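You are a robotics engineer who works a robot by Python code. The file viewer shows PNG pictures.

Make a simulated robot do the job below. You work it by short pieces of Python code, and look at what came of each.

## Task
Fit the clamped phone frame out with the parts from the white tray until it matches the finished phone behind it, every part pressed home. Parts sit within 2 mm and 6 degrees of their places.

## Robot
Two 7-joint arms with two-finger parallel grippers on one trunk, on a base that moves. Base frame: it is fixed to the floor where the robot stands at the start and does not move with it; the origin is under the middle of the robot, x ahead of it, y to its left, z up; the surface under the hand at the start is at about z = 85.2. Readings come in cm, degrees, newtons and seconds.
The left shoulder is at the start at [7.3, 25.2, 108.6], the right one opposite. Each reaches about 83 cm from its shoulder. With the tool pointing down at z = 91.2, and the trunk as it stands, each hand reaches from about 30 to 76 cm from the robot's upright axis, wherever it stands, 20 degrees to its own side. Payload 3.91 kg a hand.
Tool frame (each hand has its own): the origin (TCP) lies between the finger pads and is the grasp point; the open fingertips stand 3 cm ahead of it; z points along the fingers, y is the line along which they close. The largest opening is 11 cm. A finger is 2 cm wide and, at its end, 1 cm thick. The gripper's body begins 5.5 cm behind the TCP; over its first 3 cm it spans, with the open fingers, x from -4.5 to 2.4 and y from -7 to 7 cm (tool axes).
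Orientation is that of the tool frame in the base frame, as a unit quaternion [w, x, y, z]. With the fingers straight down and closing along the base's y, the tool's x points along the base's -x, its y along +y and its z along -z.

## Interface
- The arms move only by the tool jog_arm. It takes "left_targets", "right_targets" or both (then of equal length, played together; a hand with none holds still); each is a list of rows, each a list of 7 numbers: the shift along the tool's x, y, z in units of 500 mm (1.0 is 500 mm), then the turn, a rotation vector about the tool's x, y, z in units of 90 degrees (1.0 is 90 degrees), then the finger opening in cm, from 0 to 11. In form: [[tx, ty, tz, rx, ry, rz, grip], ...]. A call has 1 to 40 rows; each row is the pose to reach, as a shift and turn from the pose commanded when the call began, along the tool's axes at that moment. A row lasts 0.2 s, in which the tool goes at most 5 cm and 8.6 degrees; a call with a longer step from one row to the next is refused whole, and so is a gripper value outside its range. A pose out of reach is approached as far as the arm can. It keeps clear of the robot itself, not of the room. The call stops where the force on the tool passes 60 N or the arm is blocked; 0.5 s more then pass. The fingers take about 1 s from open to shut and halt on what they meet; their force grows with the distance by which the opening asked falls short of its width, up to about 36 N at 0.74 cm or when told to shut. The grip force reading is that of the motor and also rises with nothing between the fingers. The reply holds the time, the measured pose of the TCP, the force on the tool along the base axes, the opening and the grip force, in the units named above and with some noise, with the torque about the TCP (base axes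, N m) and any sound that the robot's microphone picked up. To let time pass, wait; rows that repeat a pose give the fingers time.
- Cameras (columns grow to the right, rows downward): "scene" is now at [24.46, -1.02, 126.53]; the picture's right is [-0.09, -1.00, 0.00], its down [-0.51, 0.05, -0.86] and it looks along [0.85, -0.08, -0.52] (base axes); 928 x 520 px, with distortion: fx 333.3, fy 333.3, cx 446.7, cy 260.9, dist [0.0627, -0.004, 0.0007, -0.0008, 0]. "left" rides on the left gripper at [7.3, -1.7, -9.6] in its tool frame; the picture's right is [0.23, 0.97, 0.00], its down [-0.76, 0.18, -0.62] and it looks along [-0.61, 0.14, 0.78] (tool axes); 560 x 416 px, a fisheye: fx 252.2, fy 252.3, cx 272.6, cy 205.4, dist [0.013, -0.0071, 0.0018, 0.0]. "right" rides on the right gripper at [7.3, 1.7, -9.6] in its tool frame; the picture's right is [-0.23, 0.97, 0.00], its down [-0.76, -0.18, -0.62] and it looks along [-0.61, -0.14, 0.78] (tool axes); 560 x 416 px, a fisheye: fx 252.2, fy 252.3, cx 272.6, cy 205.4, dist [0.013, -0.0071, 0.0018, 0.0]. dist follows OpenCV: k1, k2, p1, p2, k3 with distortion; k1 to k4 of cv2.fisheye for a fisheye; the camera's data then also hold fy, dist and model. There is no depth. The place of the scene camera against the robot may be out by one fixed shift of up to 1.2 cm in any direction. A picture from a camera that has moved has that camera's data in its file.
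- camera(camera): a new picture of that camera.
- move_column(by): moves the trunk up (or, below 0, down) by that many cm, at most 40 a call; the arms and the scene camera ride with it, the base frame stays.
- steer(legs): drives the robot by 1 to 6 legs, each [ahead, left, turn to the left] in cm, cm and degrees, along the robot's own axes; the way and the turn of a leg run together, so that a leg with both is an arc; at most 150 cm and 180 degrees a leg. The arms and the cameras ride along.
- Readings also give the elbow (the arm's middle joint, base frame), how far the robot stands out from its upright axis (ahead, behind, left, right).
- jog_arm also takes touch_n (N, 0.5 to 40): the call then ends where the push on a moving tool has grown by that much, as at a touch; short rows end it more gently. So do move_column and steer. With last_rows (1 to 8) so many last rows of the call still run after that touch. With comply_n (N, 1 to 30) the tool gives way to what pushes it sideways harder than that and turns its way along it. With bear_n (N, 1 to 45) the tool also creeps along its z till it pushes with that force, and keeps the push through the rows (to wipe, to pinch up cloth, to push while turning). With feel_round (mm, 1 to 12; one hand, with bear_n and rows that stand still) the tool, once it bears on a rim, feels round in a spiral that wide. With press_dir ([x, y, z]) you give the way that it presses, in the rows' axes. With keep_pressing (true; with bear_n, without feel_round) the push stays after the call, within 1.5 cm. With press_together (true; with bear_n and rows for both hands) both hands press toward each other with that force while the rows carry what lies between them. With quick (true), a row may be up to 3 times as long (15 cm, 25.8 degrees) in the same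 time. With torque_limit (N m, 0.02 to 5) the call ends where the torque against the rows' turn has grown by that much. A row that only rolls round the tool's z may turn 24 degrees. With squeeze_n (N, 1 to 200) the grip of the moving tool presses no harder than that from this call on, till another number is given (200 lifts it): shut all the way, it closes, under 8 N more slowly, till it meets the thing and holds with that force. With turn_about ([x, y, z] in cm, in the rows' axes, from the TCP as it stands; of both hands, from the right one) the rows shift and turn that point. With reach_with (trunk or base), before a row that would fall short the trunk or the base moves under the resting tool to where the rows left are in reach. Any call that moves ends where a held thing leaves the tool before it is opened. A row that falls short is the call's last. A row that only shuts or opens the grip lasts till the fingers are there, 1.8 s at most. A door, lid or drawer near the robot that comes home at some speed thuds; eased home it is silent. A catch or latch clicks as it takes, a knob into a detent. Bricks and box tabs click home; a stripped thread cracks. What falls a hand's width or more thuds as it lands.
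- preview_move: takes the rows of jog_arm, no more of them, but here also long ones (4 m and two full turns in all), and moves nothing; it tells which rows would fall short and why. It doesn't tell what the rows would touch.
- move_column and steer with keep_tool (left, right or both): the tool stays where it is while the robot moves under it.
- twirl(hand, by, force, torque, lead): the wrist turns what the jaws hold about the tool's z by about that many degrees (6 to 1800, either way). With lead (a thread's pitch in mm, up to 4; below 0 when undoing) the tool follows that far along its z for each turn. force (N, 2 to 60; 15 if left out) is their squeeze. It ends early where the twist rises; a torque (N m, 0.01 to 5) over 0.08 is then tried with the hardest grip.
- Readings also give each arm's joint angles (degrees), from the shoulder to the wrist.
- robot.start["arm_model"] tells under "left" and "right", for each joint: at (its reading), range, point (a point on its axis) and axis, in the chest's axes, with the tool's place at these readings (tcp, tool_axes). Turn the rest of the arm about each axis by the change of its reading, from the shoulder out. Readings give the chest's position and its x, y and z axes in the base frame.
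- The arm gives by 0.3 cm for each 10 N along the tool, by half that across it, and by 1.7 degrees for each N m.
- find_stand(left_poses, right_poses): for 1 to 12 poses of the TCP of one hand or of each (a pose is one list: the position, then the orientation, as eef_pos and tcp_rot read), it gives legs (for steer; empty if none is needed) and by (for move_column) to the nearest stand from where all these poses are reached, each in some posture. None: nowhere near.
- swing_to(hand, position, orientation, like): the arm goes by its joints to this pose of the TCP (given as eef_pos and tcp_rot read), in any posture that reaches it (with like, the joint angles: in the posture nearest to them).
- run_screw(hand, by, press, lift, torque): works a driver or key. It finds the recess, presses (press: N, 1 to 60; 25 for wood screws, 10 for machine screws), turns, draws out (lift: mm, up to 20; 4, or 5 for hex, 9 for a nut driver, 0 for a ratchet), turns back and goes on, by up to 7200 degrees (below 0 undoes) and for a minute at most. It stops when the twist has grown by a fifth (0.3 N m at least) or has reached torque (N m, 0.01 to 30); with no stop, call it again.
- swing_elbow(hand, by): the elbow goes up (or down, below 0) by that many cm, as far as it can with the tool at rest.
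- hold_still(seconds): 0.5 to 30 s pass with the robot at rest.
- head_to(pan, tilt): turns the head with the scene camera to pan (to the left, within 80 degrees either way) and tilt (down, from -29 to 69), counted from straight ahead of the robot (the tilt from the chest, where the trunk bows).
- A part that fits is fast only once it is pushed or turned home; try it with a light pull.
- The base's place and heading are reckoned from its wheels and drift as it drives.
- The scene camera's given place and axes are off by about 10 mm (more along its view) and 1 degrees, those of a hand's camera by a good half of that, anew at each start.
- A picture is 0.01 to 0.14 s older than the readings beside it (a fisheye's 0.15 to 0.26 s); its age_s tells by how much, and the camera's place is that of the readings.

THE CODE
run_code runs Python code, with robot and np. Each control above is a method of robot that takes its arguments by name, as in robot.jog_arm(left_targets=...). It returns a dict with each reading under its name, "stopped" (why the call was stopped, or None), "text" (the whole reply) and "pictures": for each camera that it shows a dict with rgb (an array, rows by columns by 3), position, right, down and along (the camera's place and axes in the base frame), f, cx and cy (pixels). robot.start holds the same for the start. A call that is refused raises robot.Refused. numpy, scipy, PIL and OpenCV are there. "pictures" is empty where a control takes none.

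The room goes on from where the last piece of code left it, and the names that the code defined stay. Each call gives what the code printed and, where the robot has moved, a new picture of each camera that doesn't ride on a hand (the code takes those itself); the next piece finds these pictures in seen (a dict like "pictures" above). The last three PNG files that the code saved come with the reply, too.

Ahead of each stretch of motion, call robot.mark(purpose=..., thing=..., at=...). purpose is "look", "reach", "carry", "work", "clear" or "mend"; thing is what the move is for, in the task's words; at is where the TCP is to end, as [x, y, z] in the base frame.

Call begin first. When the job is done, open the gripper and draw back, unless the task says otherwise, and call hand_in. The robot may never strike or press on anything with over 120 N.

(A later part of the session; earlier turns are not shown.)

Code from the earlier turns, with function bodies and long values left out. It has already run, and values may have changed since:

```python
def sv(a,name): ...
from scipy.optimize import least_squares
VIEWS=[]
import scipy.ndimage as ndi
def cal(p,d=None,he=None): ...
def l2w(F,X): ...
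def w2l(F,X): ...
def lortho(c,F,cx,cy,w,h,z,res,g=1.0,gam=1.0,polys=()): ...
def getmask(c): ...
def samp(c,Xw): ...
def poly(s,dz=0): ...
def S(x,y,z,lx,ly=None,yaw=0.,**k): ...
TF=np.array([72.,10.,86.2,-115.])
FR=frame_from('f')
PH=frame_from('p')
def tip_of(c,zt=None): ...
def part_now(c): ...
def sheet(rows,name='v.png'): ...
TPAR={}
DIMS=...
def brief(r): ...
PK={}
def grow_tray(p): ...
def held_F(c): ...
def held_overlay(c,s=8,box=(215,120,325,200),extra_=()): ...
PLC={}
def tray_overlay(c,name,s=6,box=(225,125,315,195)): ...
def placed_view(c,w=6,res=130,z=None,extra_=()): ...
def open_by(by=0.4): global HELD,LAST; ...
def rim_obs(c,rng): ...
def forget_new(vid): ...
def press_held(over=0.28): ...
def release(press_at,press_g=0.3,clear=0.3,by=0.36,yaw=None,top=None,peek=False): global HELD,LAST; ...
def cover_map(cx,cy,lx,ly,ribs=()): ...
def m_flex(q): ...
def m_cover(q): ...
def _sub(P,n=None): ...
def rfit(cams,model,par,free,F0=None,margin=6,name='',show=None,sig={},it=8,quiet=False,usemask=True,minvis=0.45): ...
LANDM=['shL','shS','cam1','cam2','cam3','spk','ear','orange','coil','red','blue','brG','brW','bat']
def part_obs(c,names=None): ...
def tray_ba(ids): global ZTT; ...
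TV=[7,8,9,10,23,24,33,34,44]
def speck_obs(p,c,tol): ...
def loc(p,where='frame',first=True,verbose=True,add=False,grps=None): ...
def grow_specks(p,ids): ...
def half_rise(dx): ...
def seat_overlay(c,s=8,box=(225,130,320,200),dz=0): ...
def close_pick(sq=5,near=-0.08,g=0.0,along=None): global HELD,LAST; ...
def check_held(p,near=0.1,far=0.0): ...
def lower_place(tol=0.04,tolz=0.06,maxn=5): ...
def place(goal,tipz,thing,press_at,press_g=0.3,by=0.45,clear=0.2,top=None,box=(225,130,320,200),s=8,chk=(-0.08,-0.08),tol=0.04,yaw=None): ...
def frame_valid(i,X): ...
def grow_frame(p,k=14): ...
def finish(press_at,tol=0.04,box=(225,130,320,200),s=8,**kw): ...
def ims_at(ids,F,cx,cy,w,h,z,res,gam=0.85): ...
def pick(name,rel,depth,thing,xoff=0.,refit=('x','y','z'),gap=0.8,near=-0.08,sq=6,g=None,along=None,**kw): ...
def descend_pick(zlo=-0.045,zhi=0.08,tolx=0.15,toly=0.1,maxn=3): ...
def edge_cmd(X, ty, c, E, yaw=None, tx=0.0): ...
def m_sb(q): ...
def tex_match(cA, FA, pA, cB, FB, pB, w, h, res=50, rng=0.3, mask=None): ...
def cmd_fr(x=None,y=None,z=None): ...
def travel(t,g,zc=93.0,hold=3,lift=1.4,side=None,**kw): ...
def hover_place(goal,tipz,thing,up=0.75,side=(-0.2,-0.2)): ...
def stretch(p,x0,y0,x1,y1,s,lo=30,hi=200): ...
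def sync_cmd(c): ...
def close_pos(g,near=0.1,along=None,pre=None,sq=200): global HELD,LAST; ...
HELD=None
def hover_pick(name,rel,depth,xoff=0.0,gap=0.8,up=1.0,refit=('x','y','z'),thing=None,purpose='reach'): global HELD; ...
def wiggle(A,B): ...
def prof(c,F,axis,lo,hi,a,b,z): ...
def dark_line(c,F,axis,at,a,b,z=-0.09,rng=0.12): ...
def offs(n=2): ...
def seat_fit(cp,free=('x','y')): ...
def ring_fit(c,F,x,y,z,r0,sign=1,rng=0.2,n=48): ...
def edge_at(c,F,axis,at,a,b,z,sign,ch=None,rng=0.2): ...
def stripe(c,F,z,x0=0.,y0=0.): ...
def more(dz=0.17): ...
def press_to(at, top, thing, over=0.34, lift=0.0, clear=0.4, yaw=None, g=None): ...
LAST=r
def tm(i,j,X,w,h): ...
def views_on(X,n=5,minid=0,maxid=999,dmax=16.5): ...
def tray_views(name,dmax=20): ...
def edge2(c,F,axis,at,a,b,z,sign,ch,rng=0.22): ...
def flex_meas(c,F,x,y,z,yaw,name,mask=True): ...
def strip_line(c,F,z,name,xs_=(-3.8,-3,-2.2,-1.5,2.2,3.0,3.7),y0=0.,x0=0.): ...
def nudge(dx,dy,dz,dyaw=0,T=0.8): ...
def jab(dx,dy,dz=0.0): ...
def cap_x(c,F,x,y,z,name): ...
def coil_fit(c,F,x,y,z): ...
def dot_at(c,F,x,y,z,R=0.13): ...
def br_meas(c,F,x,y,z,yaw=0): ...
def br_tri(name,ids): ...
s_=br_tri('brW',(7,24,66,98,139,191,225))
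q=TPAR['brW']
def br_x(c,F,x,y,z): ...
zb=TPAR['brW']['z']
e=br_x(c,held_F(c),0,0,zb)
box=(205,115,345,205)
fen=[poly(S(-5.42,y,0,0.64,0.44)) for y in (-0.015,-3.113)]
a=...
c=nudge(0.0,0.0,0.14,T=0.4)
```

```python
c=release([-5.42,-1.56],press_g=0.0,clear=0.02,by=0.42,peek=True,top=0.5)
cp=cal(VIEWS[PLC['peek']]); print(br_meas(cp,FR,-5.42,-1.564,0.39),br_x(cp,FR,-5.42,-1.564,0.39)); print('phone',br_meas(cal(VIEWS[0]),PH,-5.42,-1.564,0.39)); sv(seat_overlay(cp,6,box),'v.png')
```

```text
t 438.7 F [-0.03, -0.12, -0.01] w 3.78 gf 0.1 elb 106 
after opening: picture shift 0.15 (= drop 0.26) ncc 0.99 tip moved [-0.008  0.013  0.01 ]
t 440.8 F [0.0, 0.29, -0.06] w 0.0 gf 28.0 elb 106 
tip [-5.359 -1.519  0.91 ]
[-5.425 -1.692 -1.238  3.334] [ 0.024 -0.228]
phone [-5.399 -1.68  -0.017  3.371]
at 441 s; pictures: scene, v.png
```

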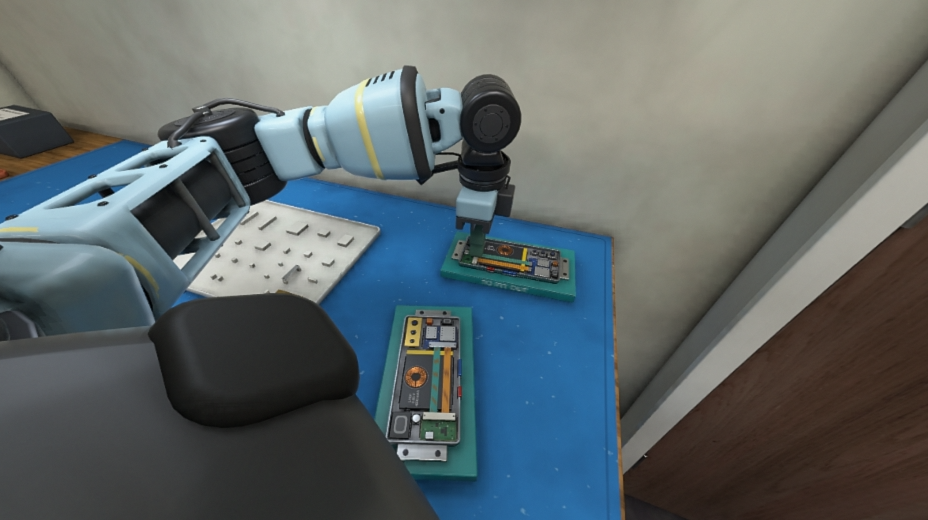

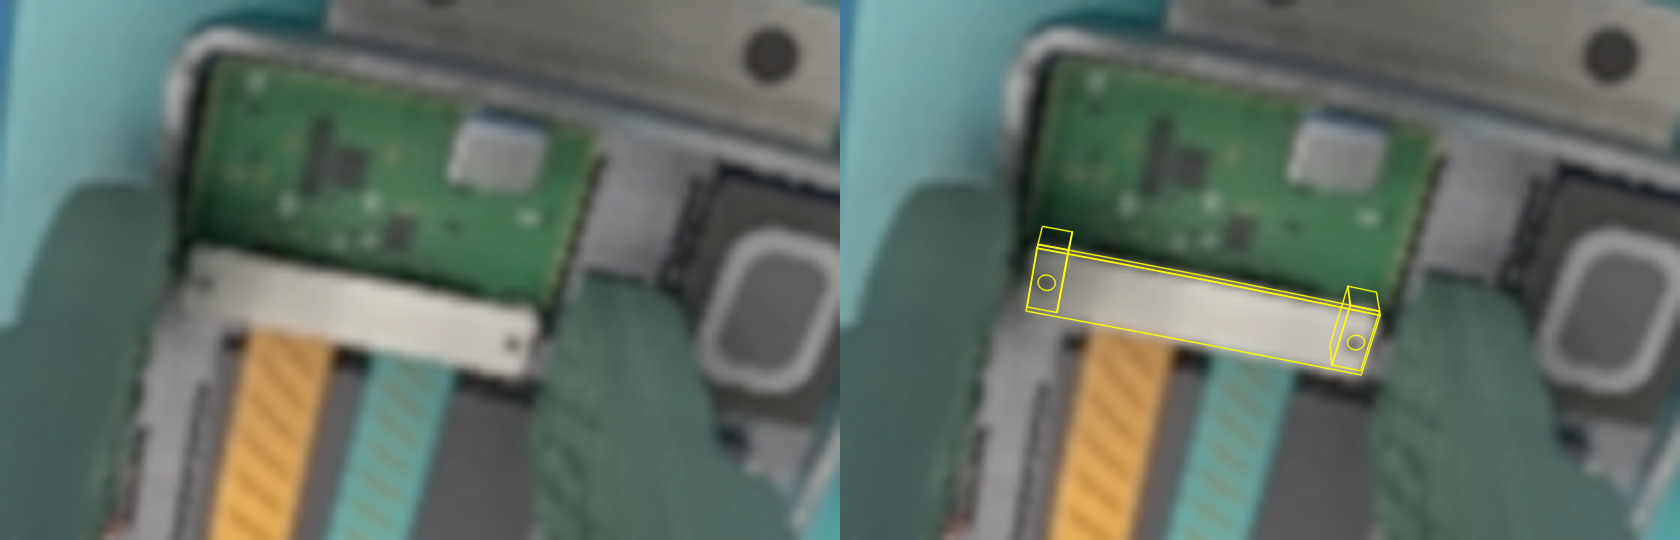

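```python
r=press_to([-5.4,-1.54],0.37,'white connector bracket',over=0.38)
```

```text
t 442.5 F [1.86, 0.79, 7.71] w 0.0 gf 27.4 elb 106 ['heard: snap']
pressed: tip [-5.453 -1.507  0.353] HEARD snap
at 443 s; pictures: scene
```

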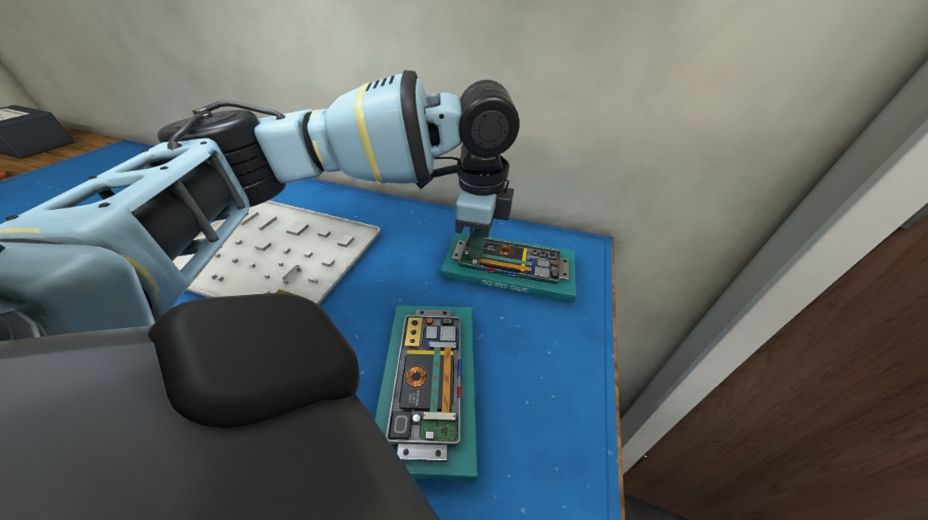

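```python
cover_map(-5.42,-1.564,0.75,3.45); PK['skip']=None
TPAR['brG'].update(z=0.42,lx=0.707,ly=3.37,x=6.63,y=-5.17)
c=hover_pick('brG',0,0.19,xoff=0.0,thing='grey connector bracket',gap=0.8,refit=('x','y')); grow_tray(VIEWS[-1])
s_=br_tri('brG',(7,9,24,66,98,125,225,TV[-1]))
sheet([tray_overlay(c,'brG',7,(205,105,345,200))]+PK['rows'])
```

```text
t 445.8 F [-0.12, -0.25, -0.18] w 4.22 gf 0.1 elb 113 
loc v235 tray 1/5 matT 14/15 marks [0.1] lines 13 (0.11) pts 0.16 sd 0.011 true-cmd [-0.14  0.1  -0.02] [-0.08 -0.19  0.04]
brG[66, 7, 98, 24, 235] x 6.625(1) y -5.176(2) rms 7.0 nv 5
grew 9 0
brG 7 [ 6.609 -5.178 -0.696  3.101] [-0.1   0.01]
brG 9 [nan nan nan nan] [nan nan]
brG 24 [ 6.615 -5.182 -0.868  3.089] [-0.39  0.21]
brG 66 [ 6.576 -5.108  1.42   3.369] [ 0.6  -0.29]
brG 98 [ 6.641 -5.17  -0.559  3.102] [0.27 0.07]
brG 125 [ 6.638 -5.133 -0.369  3.221] [ 0.33 -0.69]
brG 225 [ 6.61  -5.19  -0.449  3.1  ] [0.8  0.09]
brG 235 [ 6.625 -5.18  -0.639  3.117] [0.54 0.09]
-> [ 6.619 -5.18   0.003]
at 446 s; pictures: scene, v.png
```

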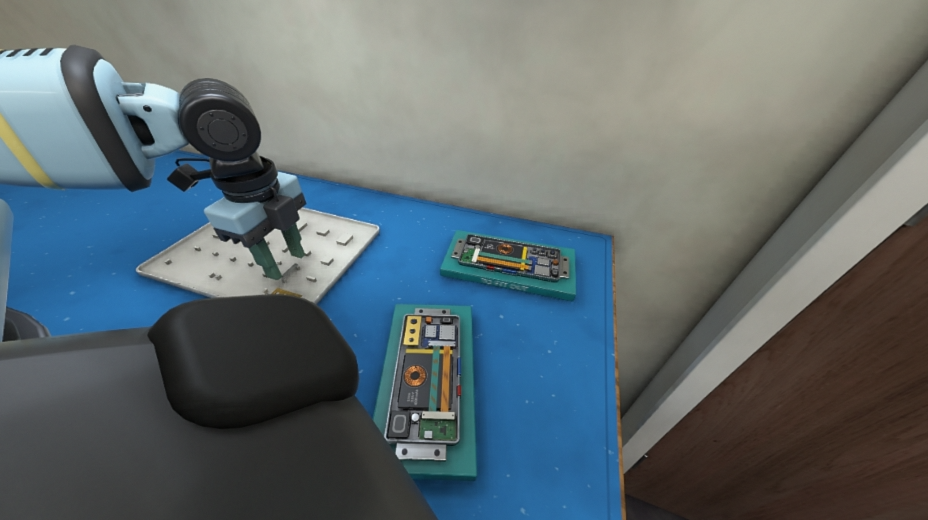

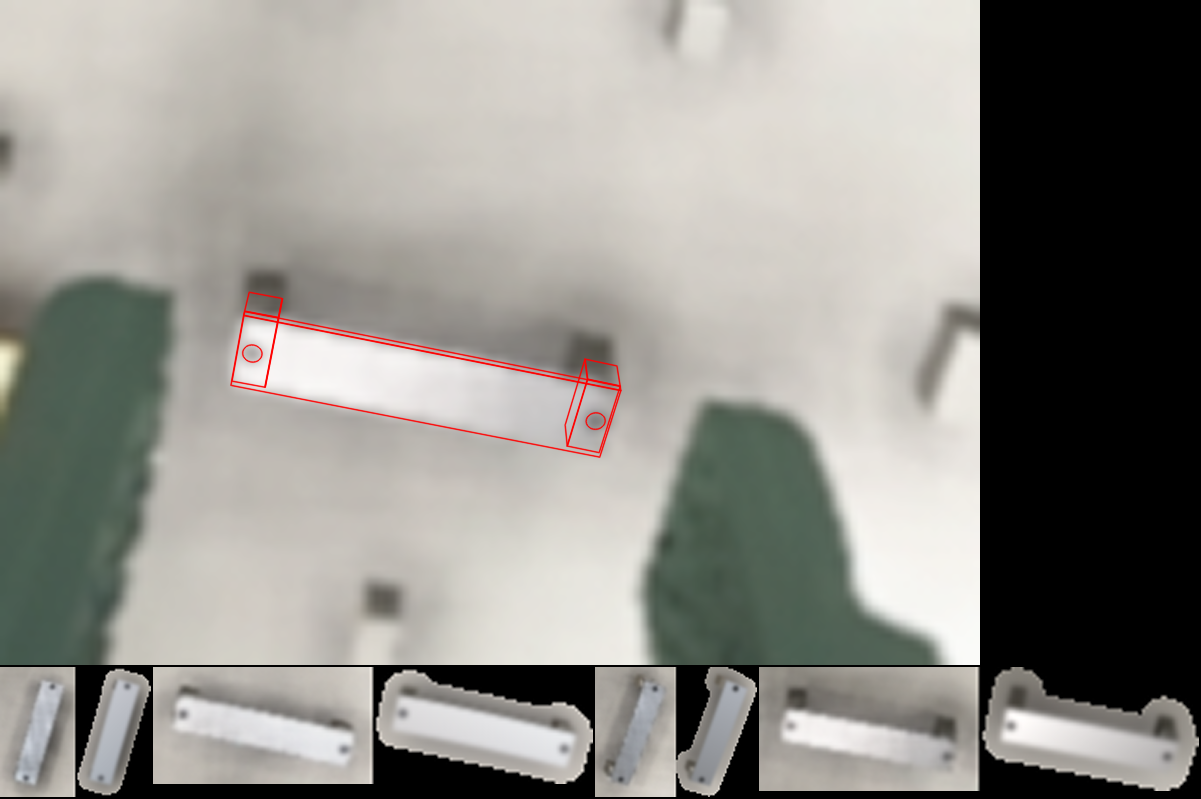

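```python
TPAR['brG'].update(x=6.622,y=-5.18)
c=descend_pick(zlo=-0.04,zhi=0.09,tolx=0.2,toly=0.12); q=TPAR['brG']; zb=q['z']; print(br_meas(c,TF,q['x'],q['y'],q['z'],q['yaw']))
PK['skip']='brG'; PK['rows']=[]; c=close_pick(sq=6,near=0.1); PK['skip']=None; e=br_x(c,held_F(c),0,0,zb); print(HELD['pt'],HELD['w'],e)
sv(np.hstack([tray_overlay(cal(VIEWS[-2]),'brG',7,(215,125,335,200)),held_overlay(c,7,(215,125,335,200))]),'v.png')
```

```text
t 447.3 F [0.1, 0.06, -0.22] w 4.22 gf 0.1 elb 113 
grip err (tool x,y) 0.004 -0.084 dz 0.045 yaw -0.01
[ 6.626 -5.18  -0.724  3.097]
t 448.9 F [-0.05, 0.08, 0.23] w 3.37 gf 7.4 elb 113 
pre [ 0.064 -0.066  2.965] closed [ 0.059 -0.057  2.975]
shift 0.00 ncc 1.00
depth 0.230
[0.059 0.018 2.97 ] 3.37 [ 0.008 -0.086]
at 449 s; pictures: scene, v.png
```

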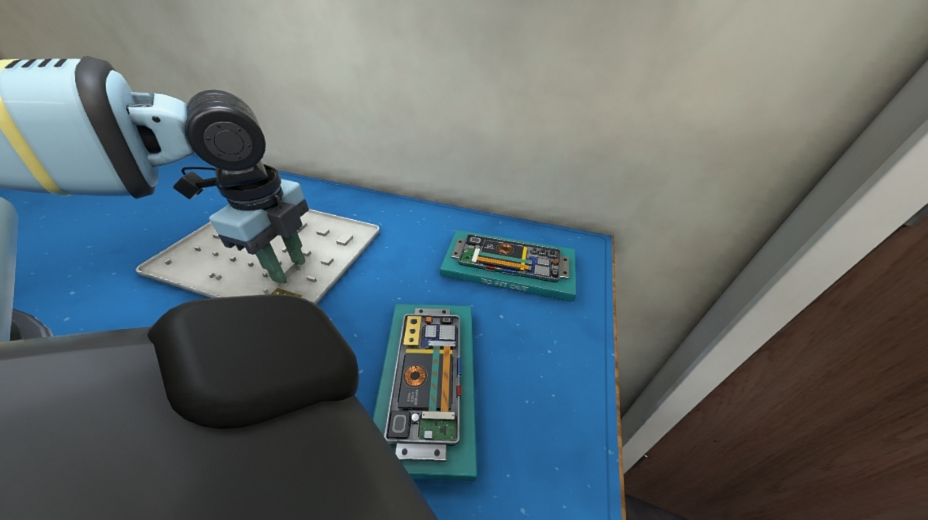

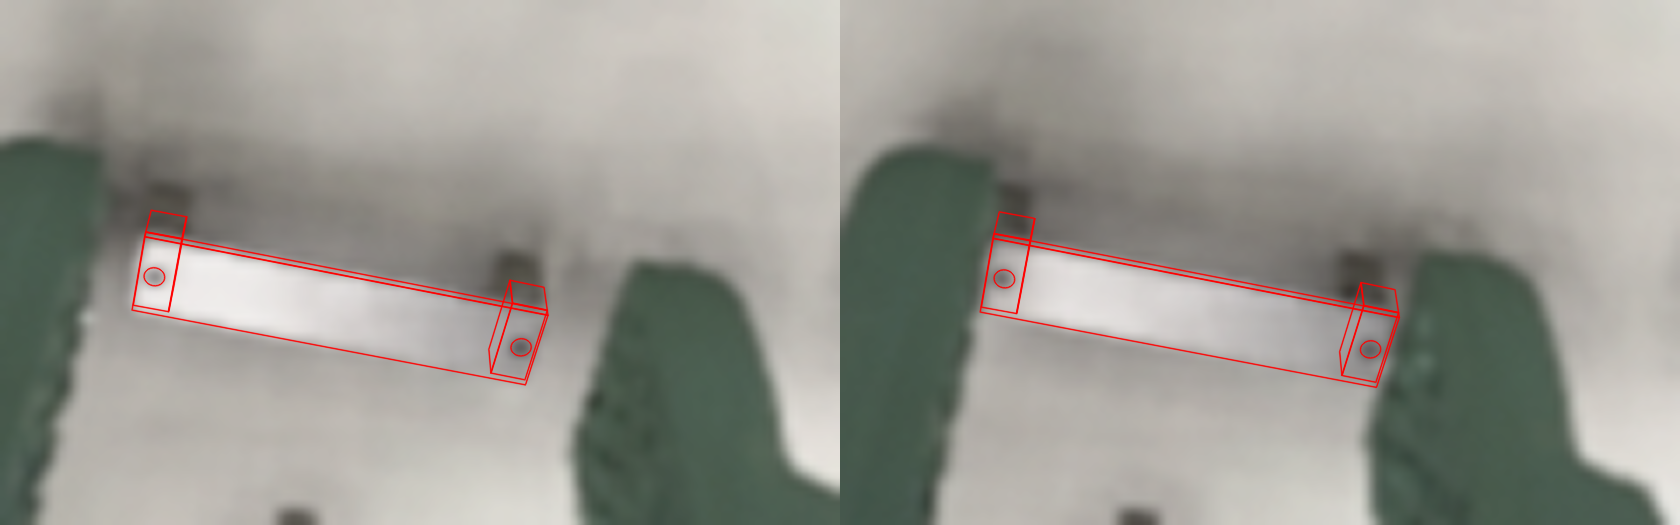

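```python
HELD['pt'][0]-=e[0]; HELD['pt'][1]=0.01; LANDM.remove('brG')
c=hover_place([3.365,-1.564,0.39,0.0],0.42,'grey connector bracket',side=(0.24,0.2)); e=br_x(c,held_F(c),0,0,zb); print(e); offs(1)
box=(205,115,345,205); fen=[poly(S(3.365,y,0,0.64,0.44)) for y in (-0.015,-3.113)]; a=held_overlay(c,6,box,extra_=fen)
def descend_biased():
    c=cal(VIEWS[-1]); v=VIEWS[-1]; o=w2l(FR,c['tp'])-w2l(FR,v['cmd'][:3]); keep=list(PLC['rel'])
    PLC['rel'][1]+=0.8*(o[1]+0.22)            # slanted descents end with about -0.22 between true and commanded y
    if abs(part_now(c)[3]-keep[3])<0.45: PLC['rel'][3]=part_now(c)[3]
    c=lower_place(tol=0.03,tolz=0.06,maxn=1); PLC['rel']=keep; offs(1); print('off',(part_now(c)-keep).round(3)); return c
if abs(e[0])<0.03 and abs(e[1])<0.8:
    c=descend_biased(); print(br_x(c,held_F(c),0,0,zb)); a=np.hstack([a,held_overlay(c,6,box,extra_=fen)])
sv(a,'v.png')
```

```text
t 452.8 F [0.07, 0.13, -0.14] w 3.37 gf 7.7 elb 105 
release top z 0.65, drop 0.26
loc v238 frame 9/9 mat 12/13 marks [0.1] lines 19 (0.13) pts 0.16 sd 0.007 true-cmd [-0.21  0.11 -0.12] [ 0.01 -0.29 -0.05]
part at [ 3.663 -1.447  1.318 -0.055] err [-0.298 -0.117 -0.668  0.055] tip z 1.088 tilt [-0.268  0.11 ]
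[-0.002 -0.202]
238 cmd [ 3.753 -1.231  4.41 ] true-cmd [-0.032 -0.24  -0.122] [109.4, 46.7, -71.8, 92.1, 82.6, -100.5, -11.9]
   off [ 0.014 -0.054  0.066 -0.038] tip z 0.486 Fz -0.32 
239 cmd [ 3.455 -1.364  3.742] true-cmd [-0.019 -0.294 -0.056] [108.7, 47.3, -71.9, 93.0, 82.3, -99.9, -11.7]
off [ 0.014 -0.07   0.066 -0.093]
[-0.001 -0.316]
at 454 s; pictures: scene, v.png
```

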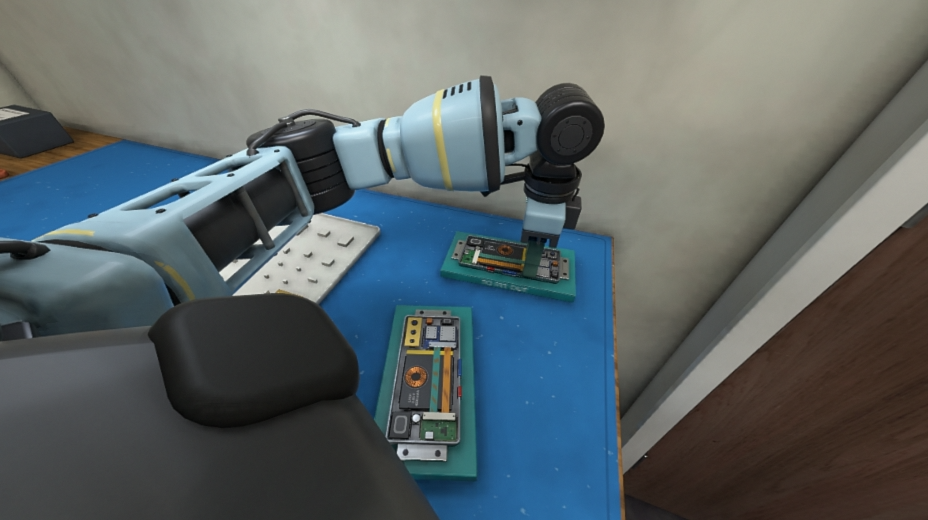

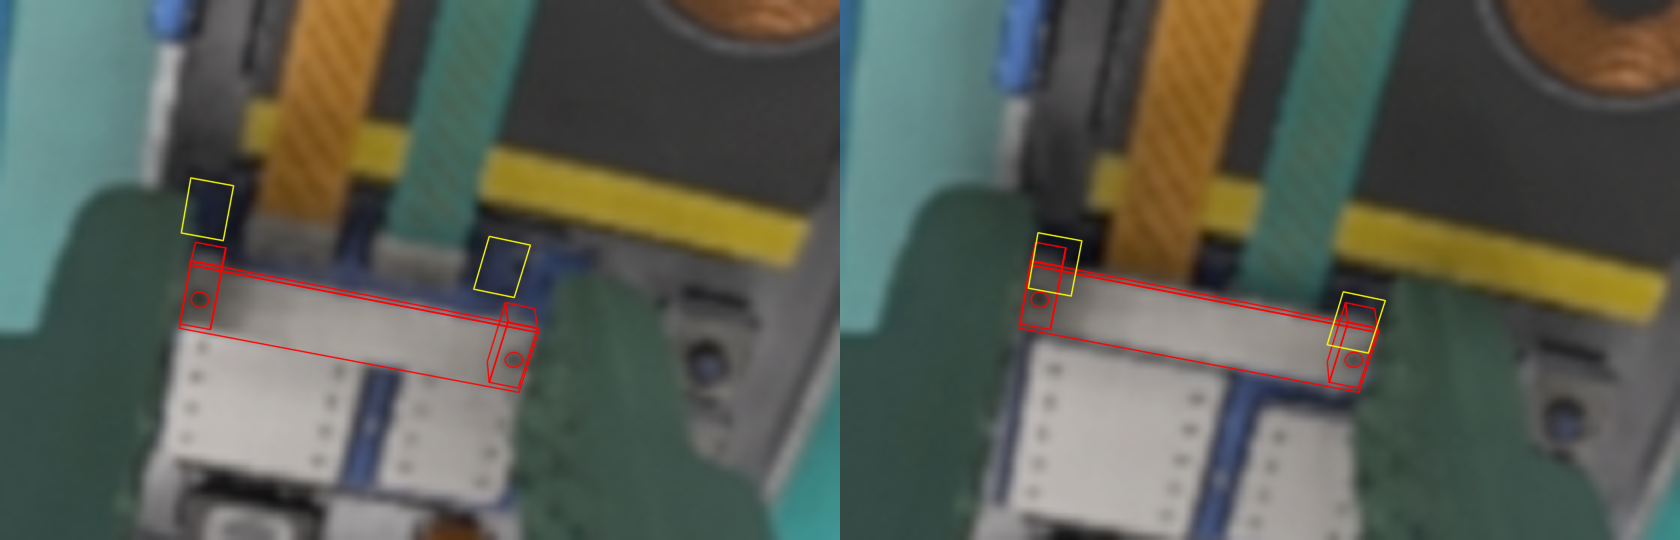

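```python
c=nudge(0.0,0.055,-0.06,T=0.6)
if np.abs(part_now(c)-PLC['rel'])[:2].max()<0.045:
    c=release([3.365,-1.56],press_g=0.0,clear=0.02,by=0.42,peek=True,top=0.5)
    cp=cal(VIEWS[PLC['peek']]); print(br_x(cp,FR,3.365,-1.564,0.39)); sv(seat_overlay(cp,6,box),'v.png')
```

```text
t 455.6 F [0.15, 0.43, 0.13] w 3.37 gf 7.7 elb 105 
off [-0.024  0.093 -0.042 -0.085] tip [ 3.332 -1.462  0.378] [108.6, 47.3, -71.9, 92.7, 82.2, -99.8, -12.0]
at 456 s; pictures: scene
```

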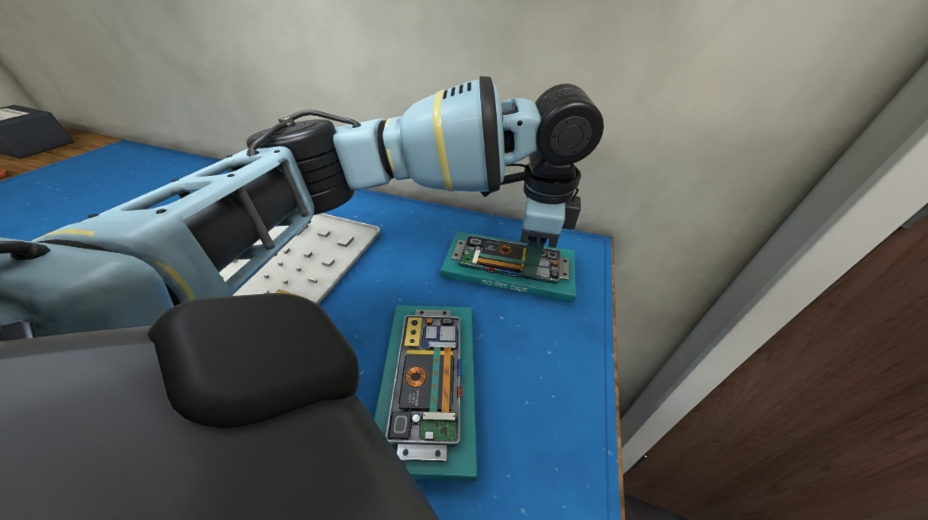

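```python
c=nudge(0.005,-0.08,0.01,T=0.8)
if np.abs(part_now(c)-PLC['rel'])[:2].max()<0.047:
    c=release([3.365,-1.56],press_g=0.0,clear=0.02,by=0.42,peek=True,top=0.5)
    cp=cal(VIEWS[PLC['peek']]); print(br_x(cp,FR,3.365,-1.564,0.39)); sv(seat_overlay(cp,6,box),'v.png')
```

```text
t 457.1 F [-0.06, 0.02, -0.2] w 3.37 gf 7.8 elb 105 
off [-0.007 -0.01  -0.051 -0.082] tip [ 3.349 -1.565  0.369] [108.5, 47.3, -71.9, 92.9, 82.2, -99.8, -11.8]
t 458.3 F [-0.03, 0.15, -0.21] w 3.78 gf 0.0 elb 105 
after opening: picture shift 0.10 (= drop 0.17) ncc 0.99 tip moved [-0.     0.001  0.   ]
t 460.2 F [0.41, -0.15, 0.04] w 0.0 gf 27.9 elb 105 
tip [ 3.326 -1.564  0.831]
[ 0.01 -0.07]
at 460 s; pictures: scene, v.png
```

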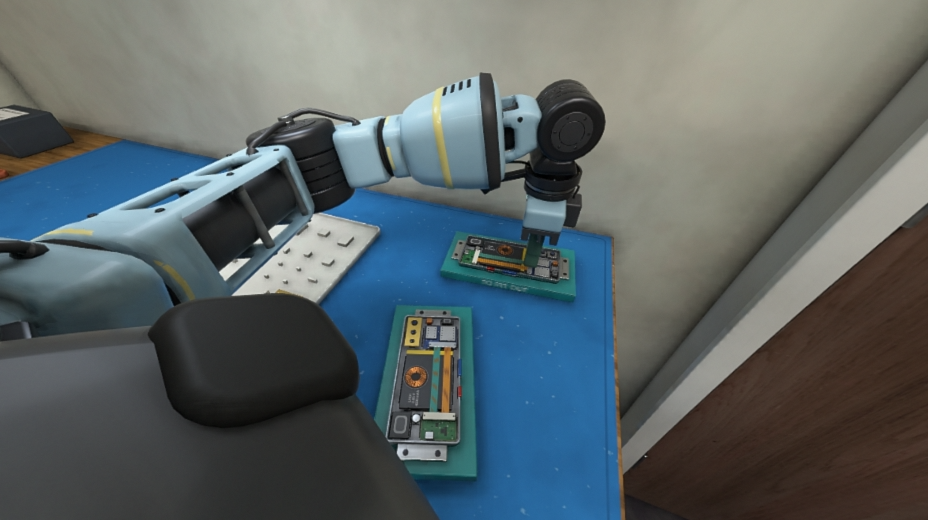

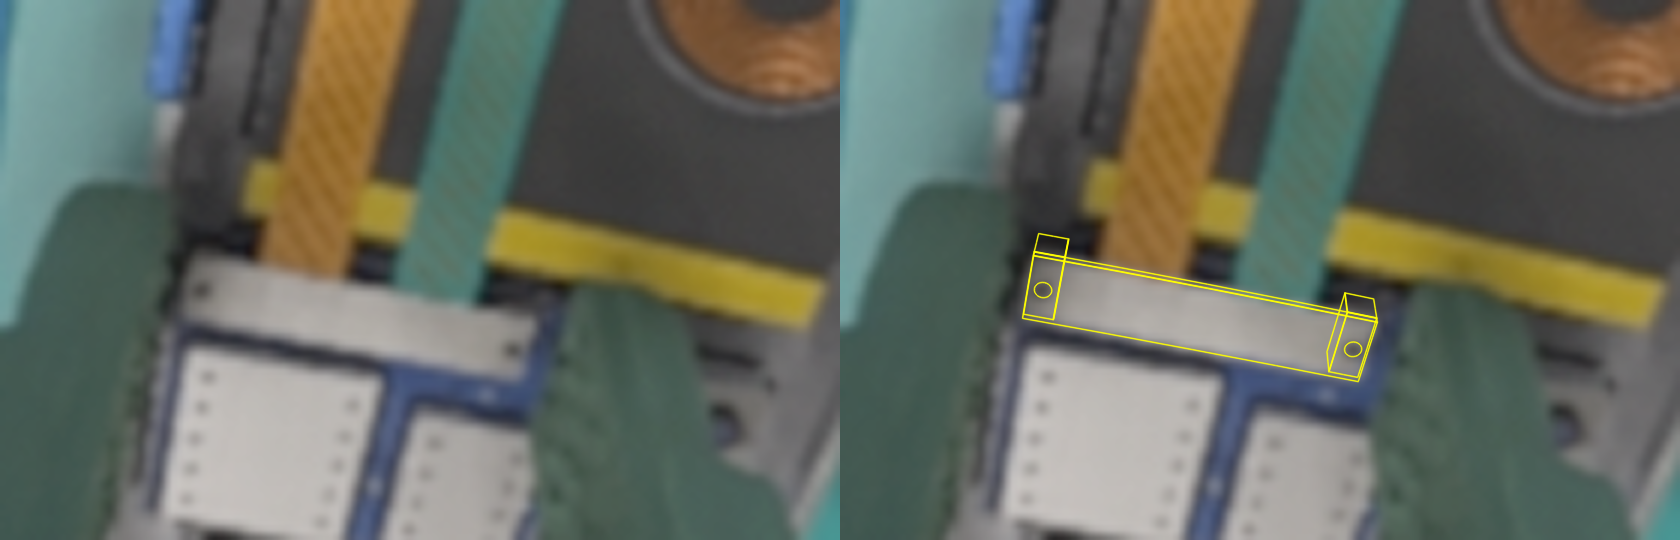

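```python
r=press_to([3.34,-1.564],0.37,'grey connector bracket',over=0.38)
TPAR['cover']=dict(x=9.6,y=-9.55,z=0.045,lx=4.49,ly=1.855,yaw=-0.64,h1=6.663-5.304,h2=5.102-5.304,h3=3.737-5.304,d1=0.84,d2=0.68,d3=0.575,px=1,py=1)
cv_=tray_views('cover',22)
ims=[np.rot90(lortho(cal(VIEWS[i]),TF,9.6,-9.55,2.8,5.4,0.045,100,g=0.5,gam=0.8),-1).copy() for i in cv_[:6]]
ims+=[np.rot90(lortho(cal(VIEWS[i]),PH,5.3,2.365,2.8,5.4,0.35,100,g=0.5,gam=0.8),-1).copy() for i in (1,2,3)]
ims+=[np.rot90(lortho(cal(VIEWS[i]),FR,5.3,2.365,2.8,5.4,0.5,100,g=0.5,gam=0.7),-1).copy() for i in (204,212 if 0 else 187,len(VIEWS)-1)]
while len(ims)%3: ims.append(np.zeros_like(ims[0]))
sheet([np.hstack(ims[i:i+3]) for i in range(0,len(ims),3)])
```

```text
t 461.7 F [-0.01, 1.03, 7.62] w 0.0 gf 27.9 elb 105 ['heard: snap']
pressed: tip [ 3.375 -1.611  0.361] HEARD snap
cover [(23, [1.6, 1.6, 14.1]), (24, [1.8, 1.7, 12.7]), (66, [-11.2, 8.4, 14.1]), (98, [-6.6, 3.4, 14.1]), (125, [-7.4, 13.7, 13.8])]
at 462 s; pictures: scene, v.png
```

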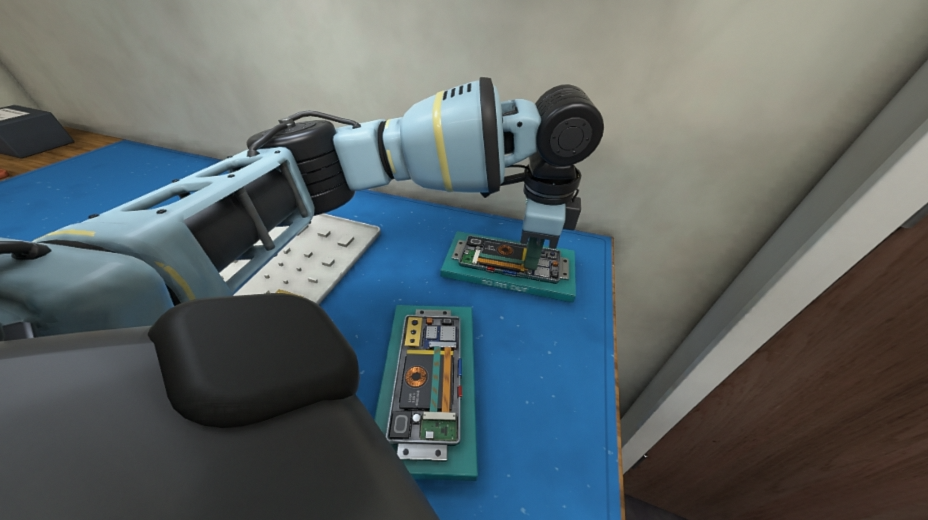

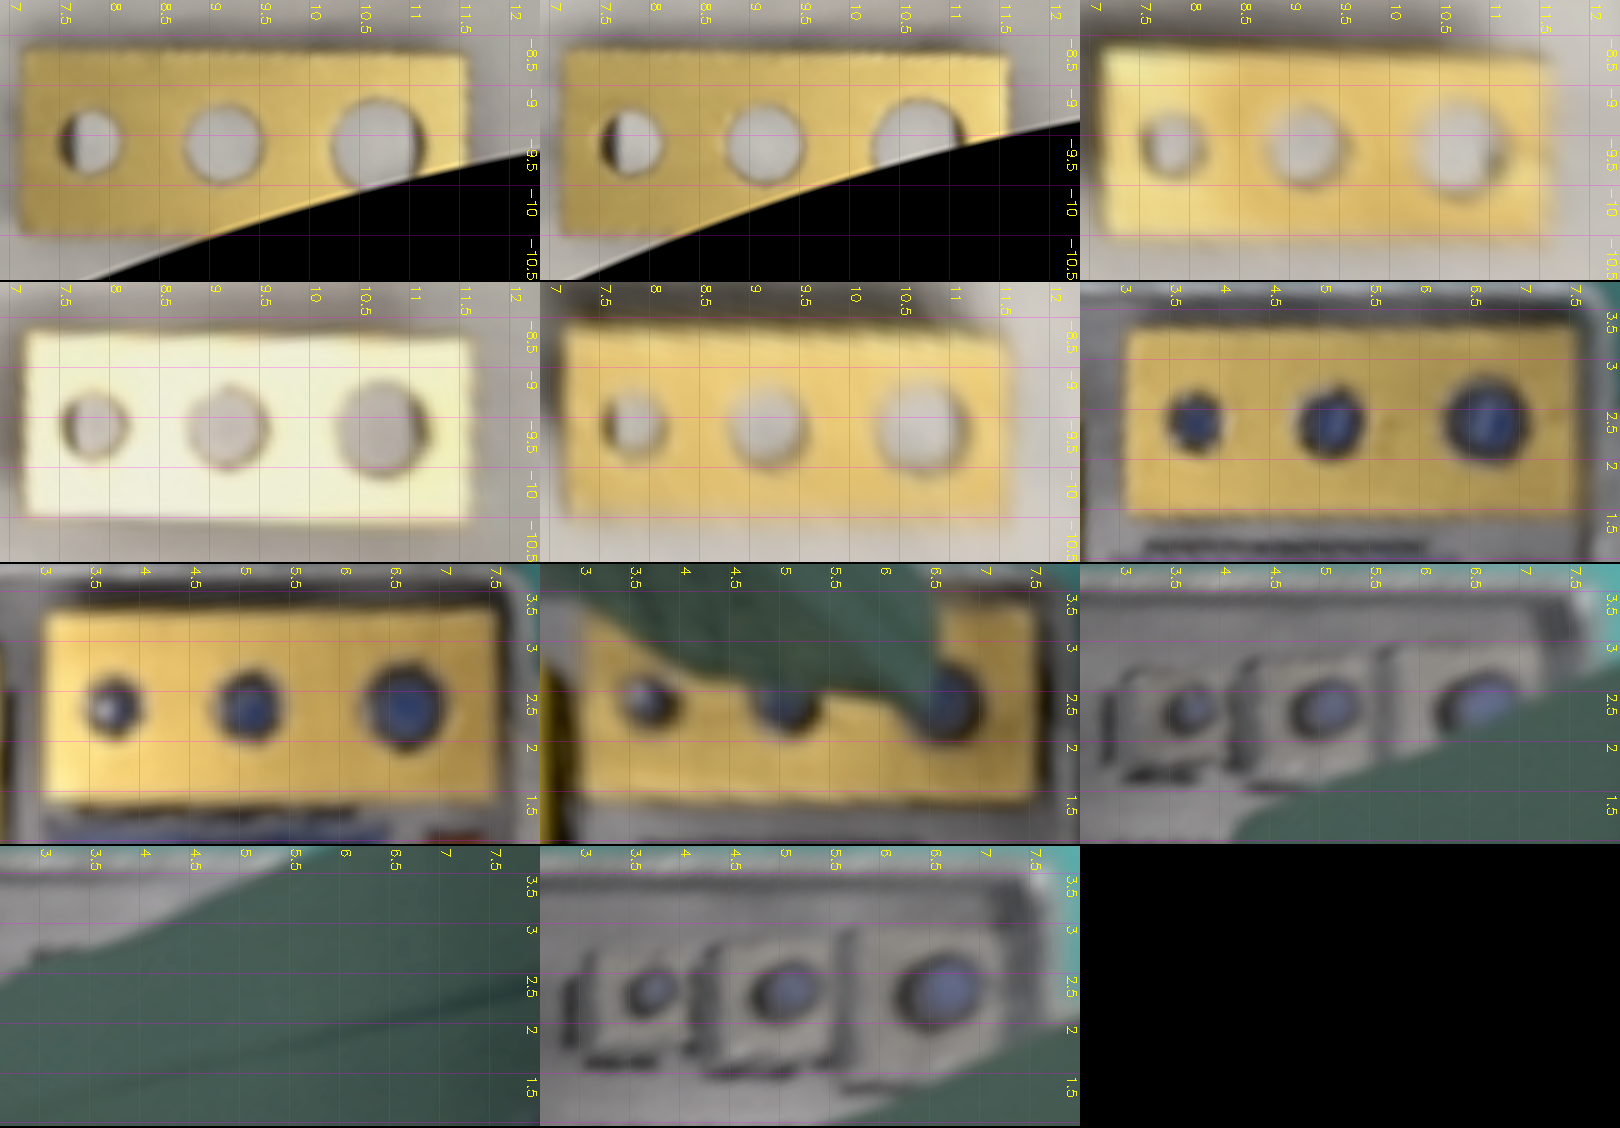

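```python
cover_map(3.365,-1.564,0.75,3.45)
def circ(c,F,x,y,z,r0,ch,sg,rng=0.17,mask=True,arc=None):
    for it in range(2):
        P=[]
        for t in np.linspace(0,2*np.pi,32,endpoint=False):
            rr=np.arange(max(0.02,r0-rng),r0+rng,0.01); ts=t+np.linspace(-0.1,0.1,5)
            X=np.stack([x+rr[:,None]*np.cos(ts),y+rr[:,None]*np.sin(ts),np.full((len(rr),5),z)],-1); v,uv=samp(c,l2w(F,X)); u=uv[[0,-1],2].round().astype(int)
            if u.min()<2 or u[:,0].max()>557 or u[:,1].max()>413 or (mask and not getmask(c)[u[:,1],u[:,0]].all()): continue
            d=sg*ndi.gaussian_filter1d(v.mean(1)@np.array(ch,float),3,order=1,mode='nearest'); i=d.argmax()
            if 1<i<len(rr)-2 and d[i]>0.25: w=np.clip(d-0.6*d[i],0,None); r_=(w*rr).sum()/w.sum(); P.append((x+r_*np.cos(t),y+r_*np.sin(t)))
        if len(P)<20: return np.full(3,np.nan)
        P=np.array(P); x,y,r0=least_squares(lambda a:np.hypot(*(P-a[:2]).T)-a[2],[x,y,r0],loss='cauchy',f_scale=0.02).x
    return np.array([x,y,r0])
def tri(F,ids,X0,z,r0,ch,sg,name):
    A=[];b=[];R=[]
    for i in ids:
        c=cal(VIEWS[i]); m=circ(c,F,X0[0],X0[1],z,r0,ch,sg); cp=w2l(F,c['position']); sl=(m[:2]-cp[:2])/(cp[2]-z)
        if np.isfinite(m).all(): A+=[[1,0,sl[0]],[0,1,sl[1]]]; b+=list(m[:2]); R.append((i,m.round(3).tolist(),sl.round(1).tolist()))
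    s_=np.linalg.lstsq(np.array(A+[[0,0,0.2]]),np.array(b+[0]),rcond=None)[0] if A else None; print(name,'->',None if s_ is None else (s_+[0,0,z]).round(3),R); return s_
for k,(X0,r0) in enumerate((((10.72,-9.61),0.47),((9.17,-9.6),0.41),((7.83,-9.58),0.33))): tri(TF,cv_+[235,236],X0,0.03,r0,[0.5,0.5,-1],1,'hole%d'%(k+1))
for k,(X0,r0) in enumerate((((6.66,2.365),0.45),((5.1,2.365),0.38),((3.74,2.365),0.3))): tri(PH,(1,2,3),X0,0.35,r0,[0.5,0.5,-1],1,'phone hole%d'%(k+1))
ids=[i for i in (91,92,93,94,95,102,111,177,178,204,238,239,240,242,244) if VIEWS[i]['tag']=='fr']
for k,(X0,r0) in enumerate((((6.66,2.365),0.28),((5.1,2.365),0.22),((3.74,2.365),0.17))): tri(FR,ids,X0,0.51,r0,[-0.5,-0.5,1],-1,'lens%d'%(k+1))
for k,(X0,r0) in enumerate((((6.66,2.365),0.28),((5.1,2.365),0.22),((3.74,2.365),0.17))): tri(PH,(1,2,3),X0,0.51,r0,[-0.5,-0.5,1],-1,'phone lens%d'%(k+1))
```

```text
hole1 -> [10.705 -9.61   0.061] [(23, [10.687, -9.61, 0.468], [-0.0, -0.1]), (66, [10.722, -9.64, 0.456], [0.9, -0.6]), (98, [10.738, -9.624, 0.409], [0.6, -0.2]), (125, [10.734, -9.628, 0.453], [0.6, -1.0])]
hole2 -> [ 9.165 -9.593  0.064] [(23, [9.143, -9.594, 0.393], [-0.1, -0.1]), (24, [9.16, -9.599, 0.393], [-0.2, -0.1]), (66, [9.182, -9.626, 0.38], [0.8, -0.6]), (98, [9.195, -9.606, 0.312], [0.4, -0.2]), (125, [9.194, -9.612, 0.381], [0.5, -1.0])]
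hole3 -> [ 7.836 -9.571  0.06 ] [(23, [7.815, -9.573, 0.313], [-0.2, -0.1]), (24, [7.827, -9.58, 0.315], [-0.3, -0.1]), (66, [7.849, -9.607, 0.301], [0.7, -0.6]), (98, [7.853, -9.575, 0.245], [0.3, -0.2]), (125, [7.864, -9.585, 0.296], [0.4, -1.0])]
phone hole1 -> [6.637 2.364 0.355] [(1, [6.638, 2.365, 0.432], [0.4, 0.0]), (2, [6.638, 2.362, 0.425], [0.1, -0.3])]
phone hole2 -> [5.093 2.366 0.362] [(1, [5.094, 2.369, 0.342], [0.3, 0.0]), (2, [5.096, 2.359, 0.351], [0.0, -0.3])]
phone hole3 -> [3.755 2.356 0.363] [(1, [3.757, 2.357, 0.281], [0.2, 0.0]), (2, [3.754, 2.35, 0.296], [-0.1, -0.3])]
lens1 -> [6.676 2.345 0.51 ] [(177, [6.676, 2.345, 0.242], [1.1, 0.3])]
lens2 -> [5.105 2.335 0.537] [(95, [5.123, 2.343, 0.177], [0.7, 0.1]), (102, [5.118, 2.353, 0.201], [0.9, 0.6]), (111, [5.133, 2.352, 0.203], [0.9, 0.6]), (177, [5.124, 2.339, 0.199], [1.0, 0.3]), (178, [5.144, 2.333, 0.2], [1.1, 0.3]), (244, [5.127, 2.346, 0.191], [0.7, 0.4])]
lens3 -> [3.791 2.361 0.482] [(95, [3.785, 2.36, 0.124], [0.6, 0.1]), (102, [3.769, 2.359, 0.164], [0.8, 0.6]), (111, [3.781, 2.361, 0.161], [0.8, 0.6]), (177, [3.726, 2.371, 0.21], [0.9, 0.3]), (178, [3.774, 2.346, 0.167], [1.0, 0.3]), (204, [3.774, 2.33, 0.147], [0.6, 0.4]), (244, [3.776, 2.331, 0.153], [0.6, 0.4])]
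phone lens1 -> [6.623 2.365 0.488] [(1, [6.605, 2.369, 0.4], [0.4, 0.0]), (2, [6.632, 2.367, 0.376], [0.1, -0.4])]
phone lens2 -> [5.092 2.372 0.445] [(1, [5.076, 2.363, 0.317], [0.3, 0.0]), (2, [5.09, 2.402, 0.331], [0.0, -0.3])]
phone lens3 -> [3.751 2.365 0.426] [(1, [3.733, 2.358, 0.273], [0.2, 0.0]), (2, [3.761, 2.401, 0.288], [-0.1, -0.3])]
at 462 s; pictures: none, as the robot has not moved
```

```python
TPAR['cover'].update(x=9.365,y=-9.595,z=0.055,yaw=-0.7,h1=1.34,h2=-0.2,h3=-1.53,d1=0.93,d2=0.78,d3=0.63); PK['skip']=None
c=hover_pick('cover',0,0.19,xoff=0.0,thing='gold camera cover',gap=0.8,refit=()); grow_tray(VIEWS[-1])
def cov_meas(c,F,x,y,z,yaw=0):
    k=np.radians(yaw); return np.array([circ(c,F,x+h,y+h*k,z,r0,[0.5,0.5,-1],1,mask=False)-[x+h,y+h*k,0] for h,r0 in ((1.34,0.45),(-0.2,0.38),(-1.53,0.3))]).round(3)
q=TPAR['cover']; print(cov_meas(c,TF,q['x'],q['y'],q['z'],q['yaw']))
sv(tray_overlay(c,'cover',7,(205,90,345,215)),'v.png')
```

```text
t 465.6 F [-0.18, 0.24, -0.13] w 2.68 gf 0.2 elb 114 
loc v245 tray 4/10 matT 13/13 marks [] lines 6 (0.17) pts 0.22 sd 0.011 true-cmd [-0.19  0.08 -0.06] [ 0.11  0.1  -0.09]
Traceback (most recent call last):
  File "code213", line 2, in <module>
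    c=hover_pick('cover',0,0.19,xoff=0.0,thing='gold camera cover',gap=0.8,refit=()); grow_tray(VIEWS[-1])
                                                                                      ~~~~~~~~~^^^^^^^^^^^
  File "code56", line 37, in grow_tray
    def grow_tray(p): print('grew',grow(p,TV,'tray',TF,0,0,25,31,(0.25,-0.4),tray_valid),grow_specks(p,TV))
                                   ~~~~^^^^^^^^^^^^^^^^^^^^^^^^^^^^^^^^^^^^^^^^^^^^^^^^^
  File "code56", line 22, in grow
    cs=[c if i==p['id'] else cams[i] for i in best]; X=tri(cs,list(best.values())); e=[np.linalg.norm(project(ci,X)-uv) for ci,uv in zip(cs,best.values())]
                                                       ~~~^^^^^^^^^^^^^^^^^^^^^^^^
TypeError: tri() missing 6 required positional arguments: 'X0', 'z', 'r0', 'ch', 'sg', and 'name'
at 466 s; pictures: scene
```

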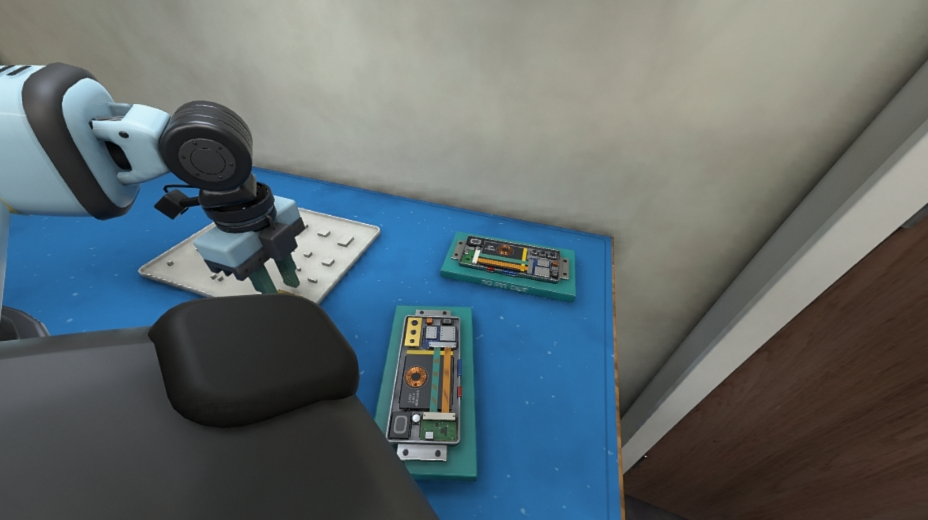

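```python
c=cal(VIEWS[-1]); print(VIEWS[-1]['id'], w2l(TF,tip_of(c)), LAST['left_width'])
for k,r0 in (('h1',0.45),('h2',0.38),('h3',0.30)):
    q=TPAR['cover']; a=np.radians(q['yaw']); x=q['x']+q[k]*np.cos(a); y=q['y']+q[k]*np.sin(a)
    print(k,(round(x,3),round(y,3)),circ(c,TF,x,y,q['z'],r0,[0.5,0.5,-1],1,mask=False))
sheet([tray_overlay(c,'cover',5,(170,70,380,250))])
```

```text
245 [ 9.397 -9.687  0.947] 2.68
h1 (np.float64(10.705), np.float64(-9.611)) [10.713 -9.624  0.462]
h2 (np.float64(9.165), np.float64(-9.593)) [ 9.168 -9.606  0.382]
h3 (np.float64(7.835), np.float64(-9.576)) [ 7.834 -9.588  0.314]
at 466 s; pictures: v.png
```

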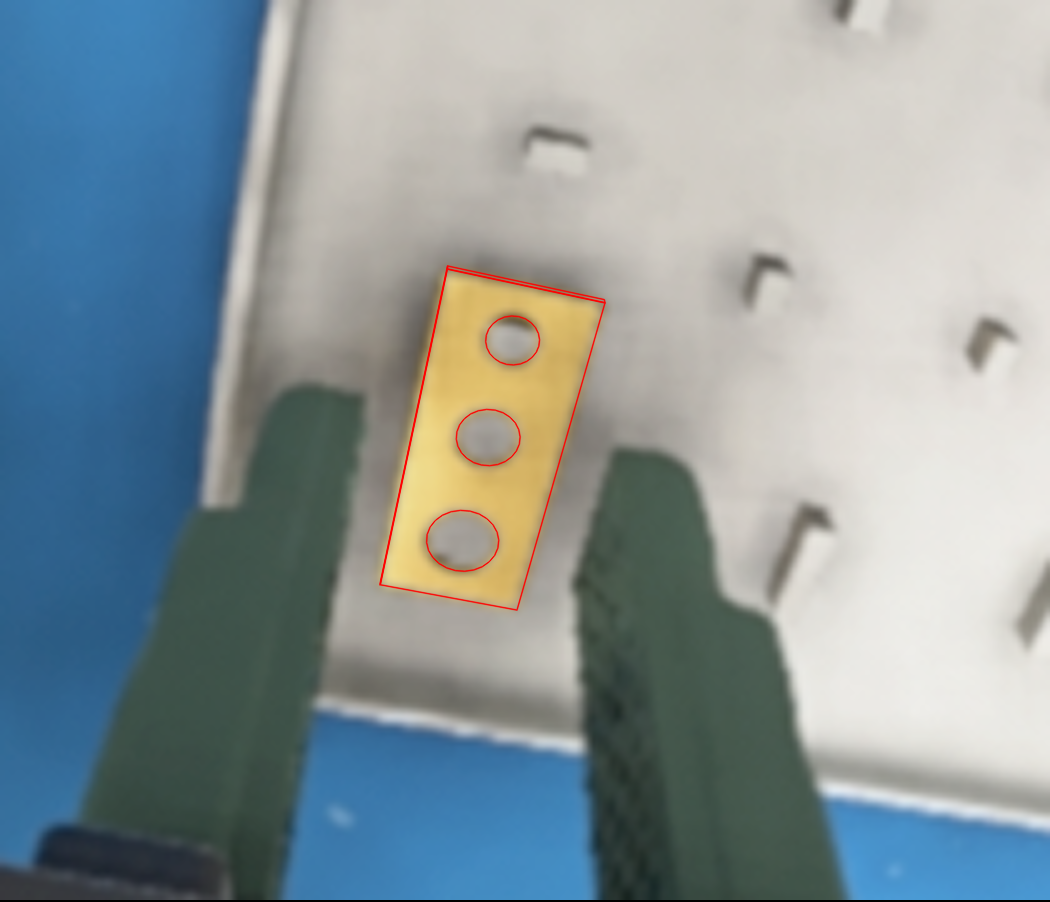

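```python
c=descend_pick(zlo=-0.03,zhi=0.08,tolx=0.2,toly=0.1)
print(w2l(TF,tip_of(c)), LAST['left_mean force'])
for k,r0 in (('h1',0.46),('h2',0.38),('h3',0.31)):
    q=TPAR['cover']; a=np.radians(q['yaw']); x=q['x']+q[k]*np.cos(a); y=q['y']+q[k]*np.sin(a)
    print(k,(round(x,3),round(y,3)),circ(c,TF,x,y,q['z'],r0,[0.5,0.5,-1],1,mask=False))
sheet([tray_overlay(c,'cover',6,(195,80,355,225))])
```

```text
t 467.1 F [-0.01, 0.25, 0.08] w 2.68 gf 0.1 elb 113 
grip err (tool x,y) -0.028 0.019 dz -0.026 yaw 0.06
[ 9.337 -9.613 -0.109] [-0.01, 0.25, 0.08]
h1 (np.float64(10.705), np.float64(-9.611)) [10.71  -9.63   0.461]
h2 (np.float64(9.165), np.float64(-9.593)) [ 9.166 -9.616  0.385]
h3 (np.float64(7.835), np.float64(-9.576)) [ 7.828 -9.596  0.312]
at 467 s; pictures: scene, v.png
```

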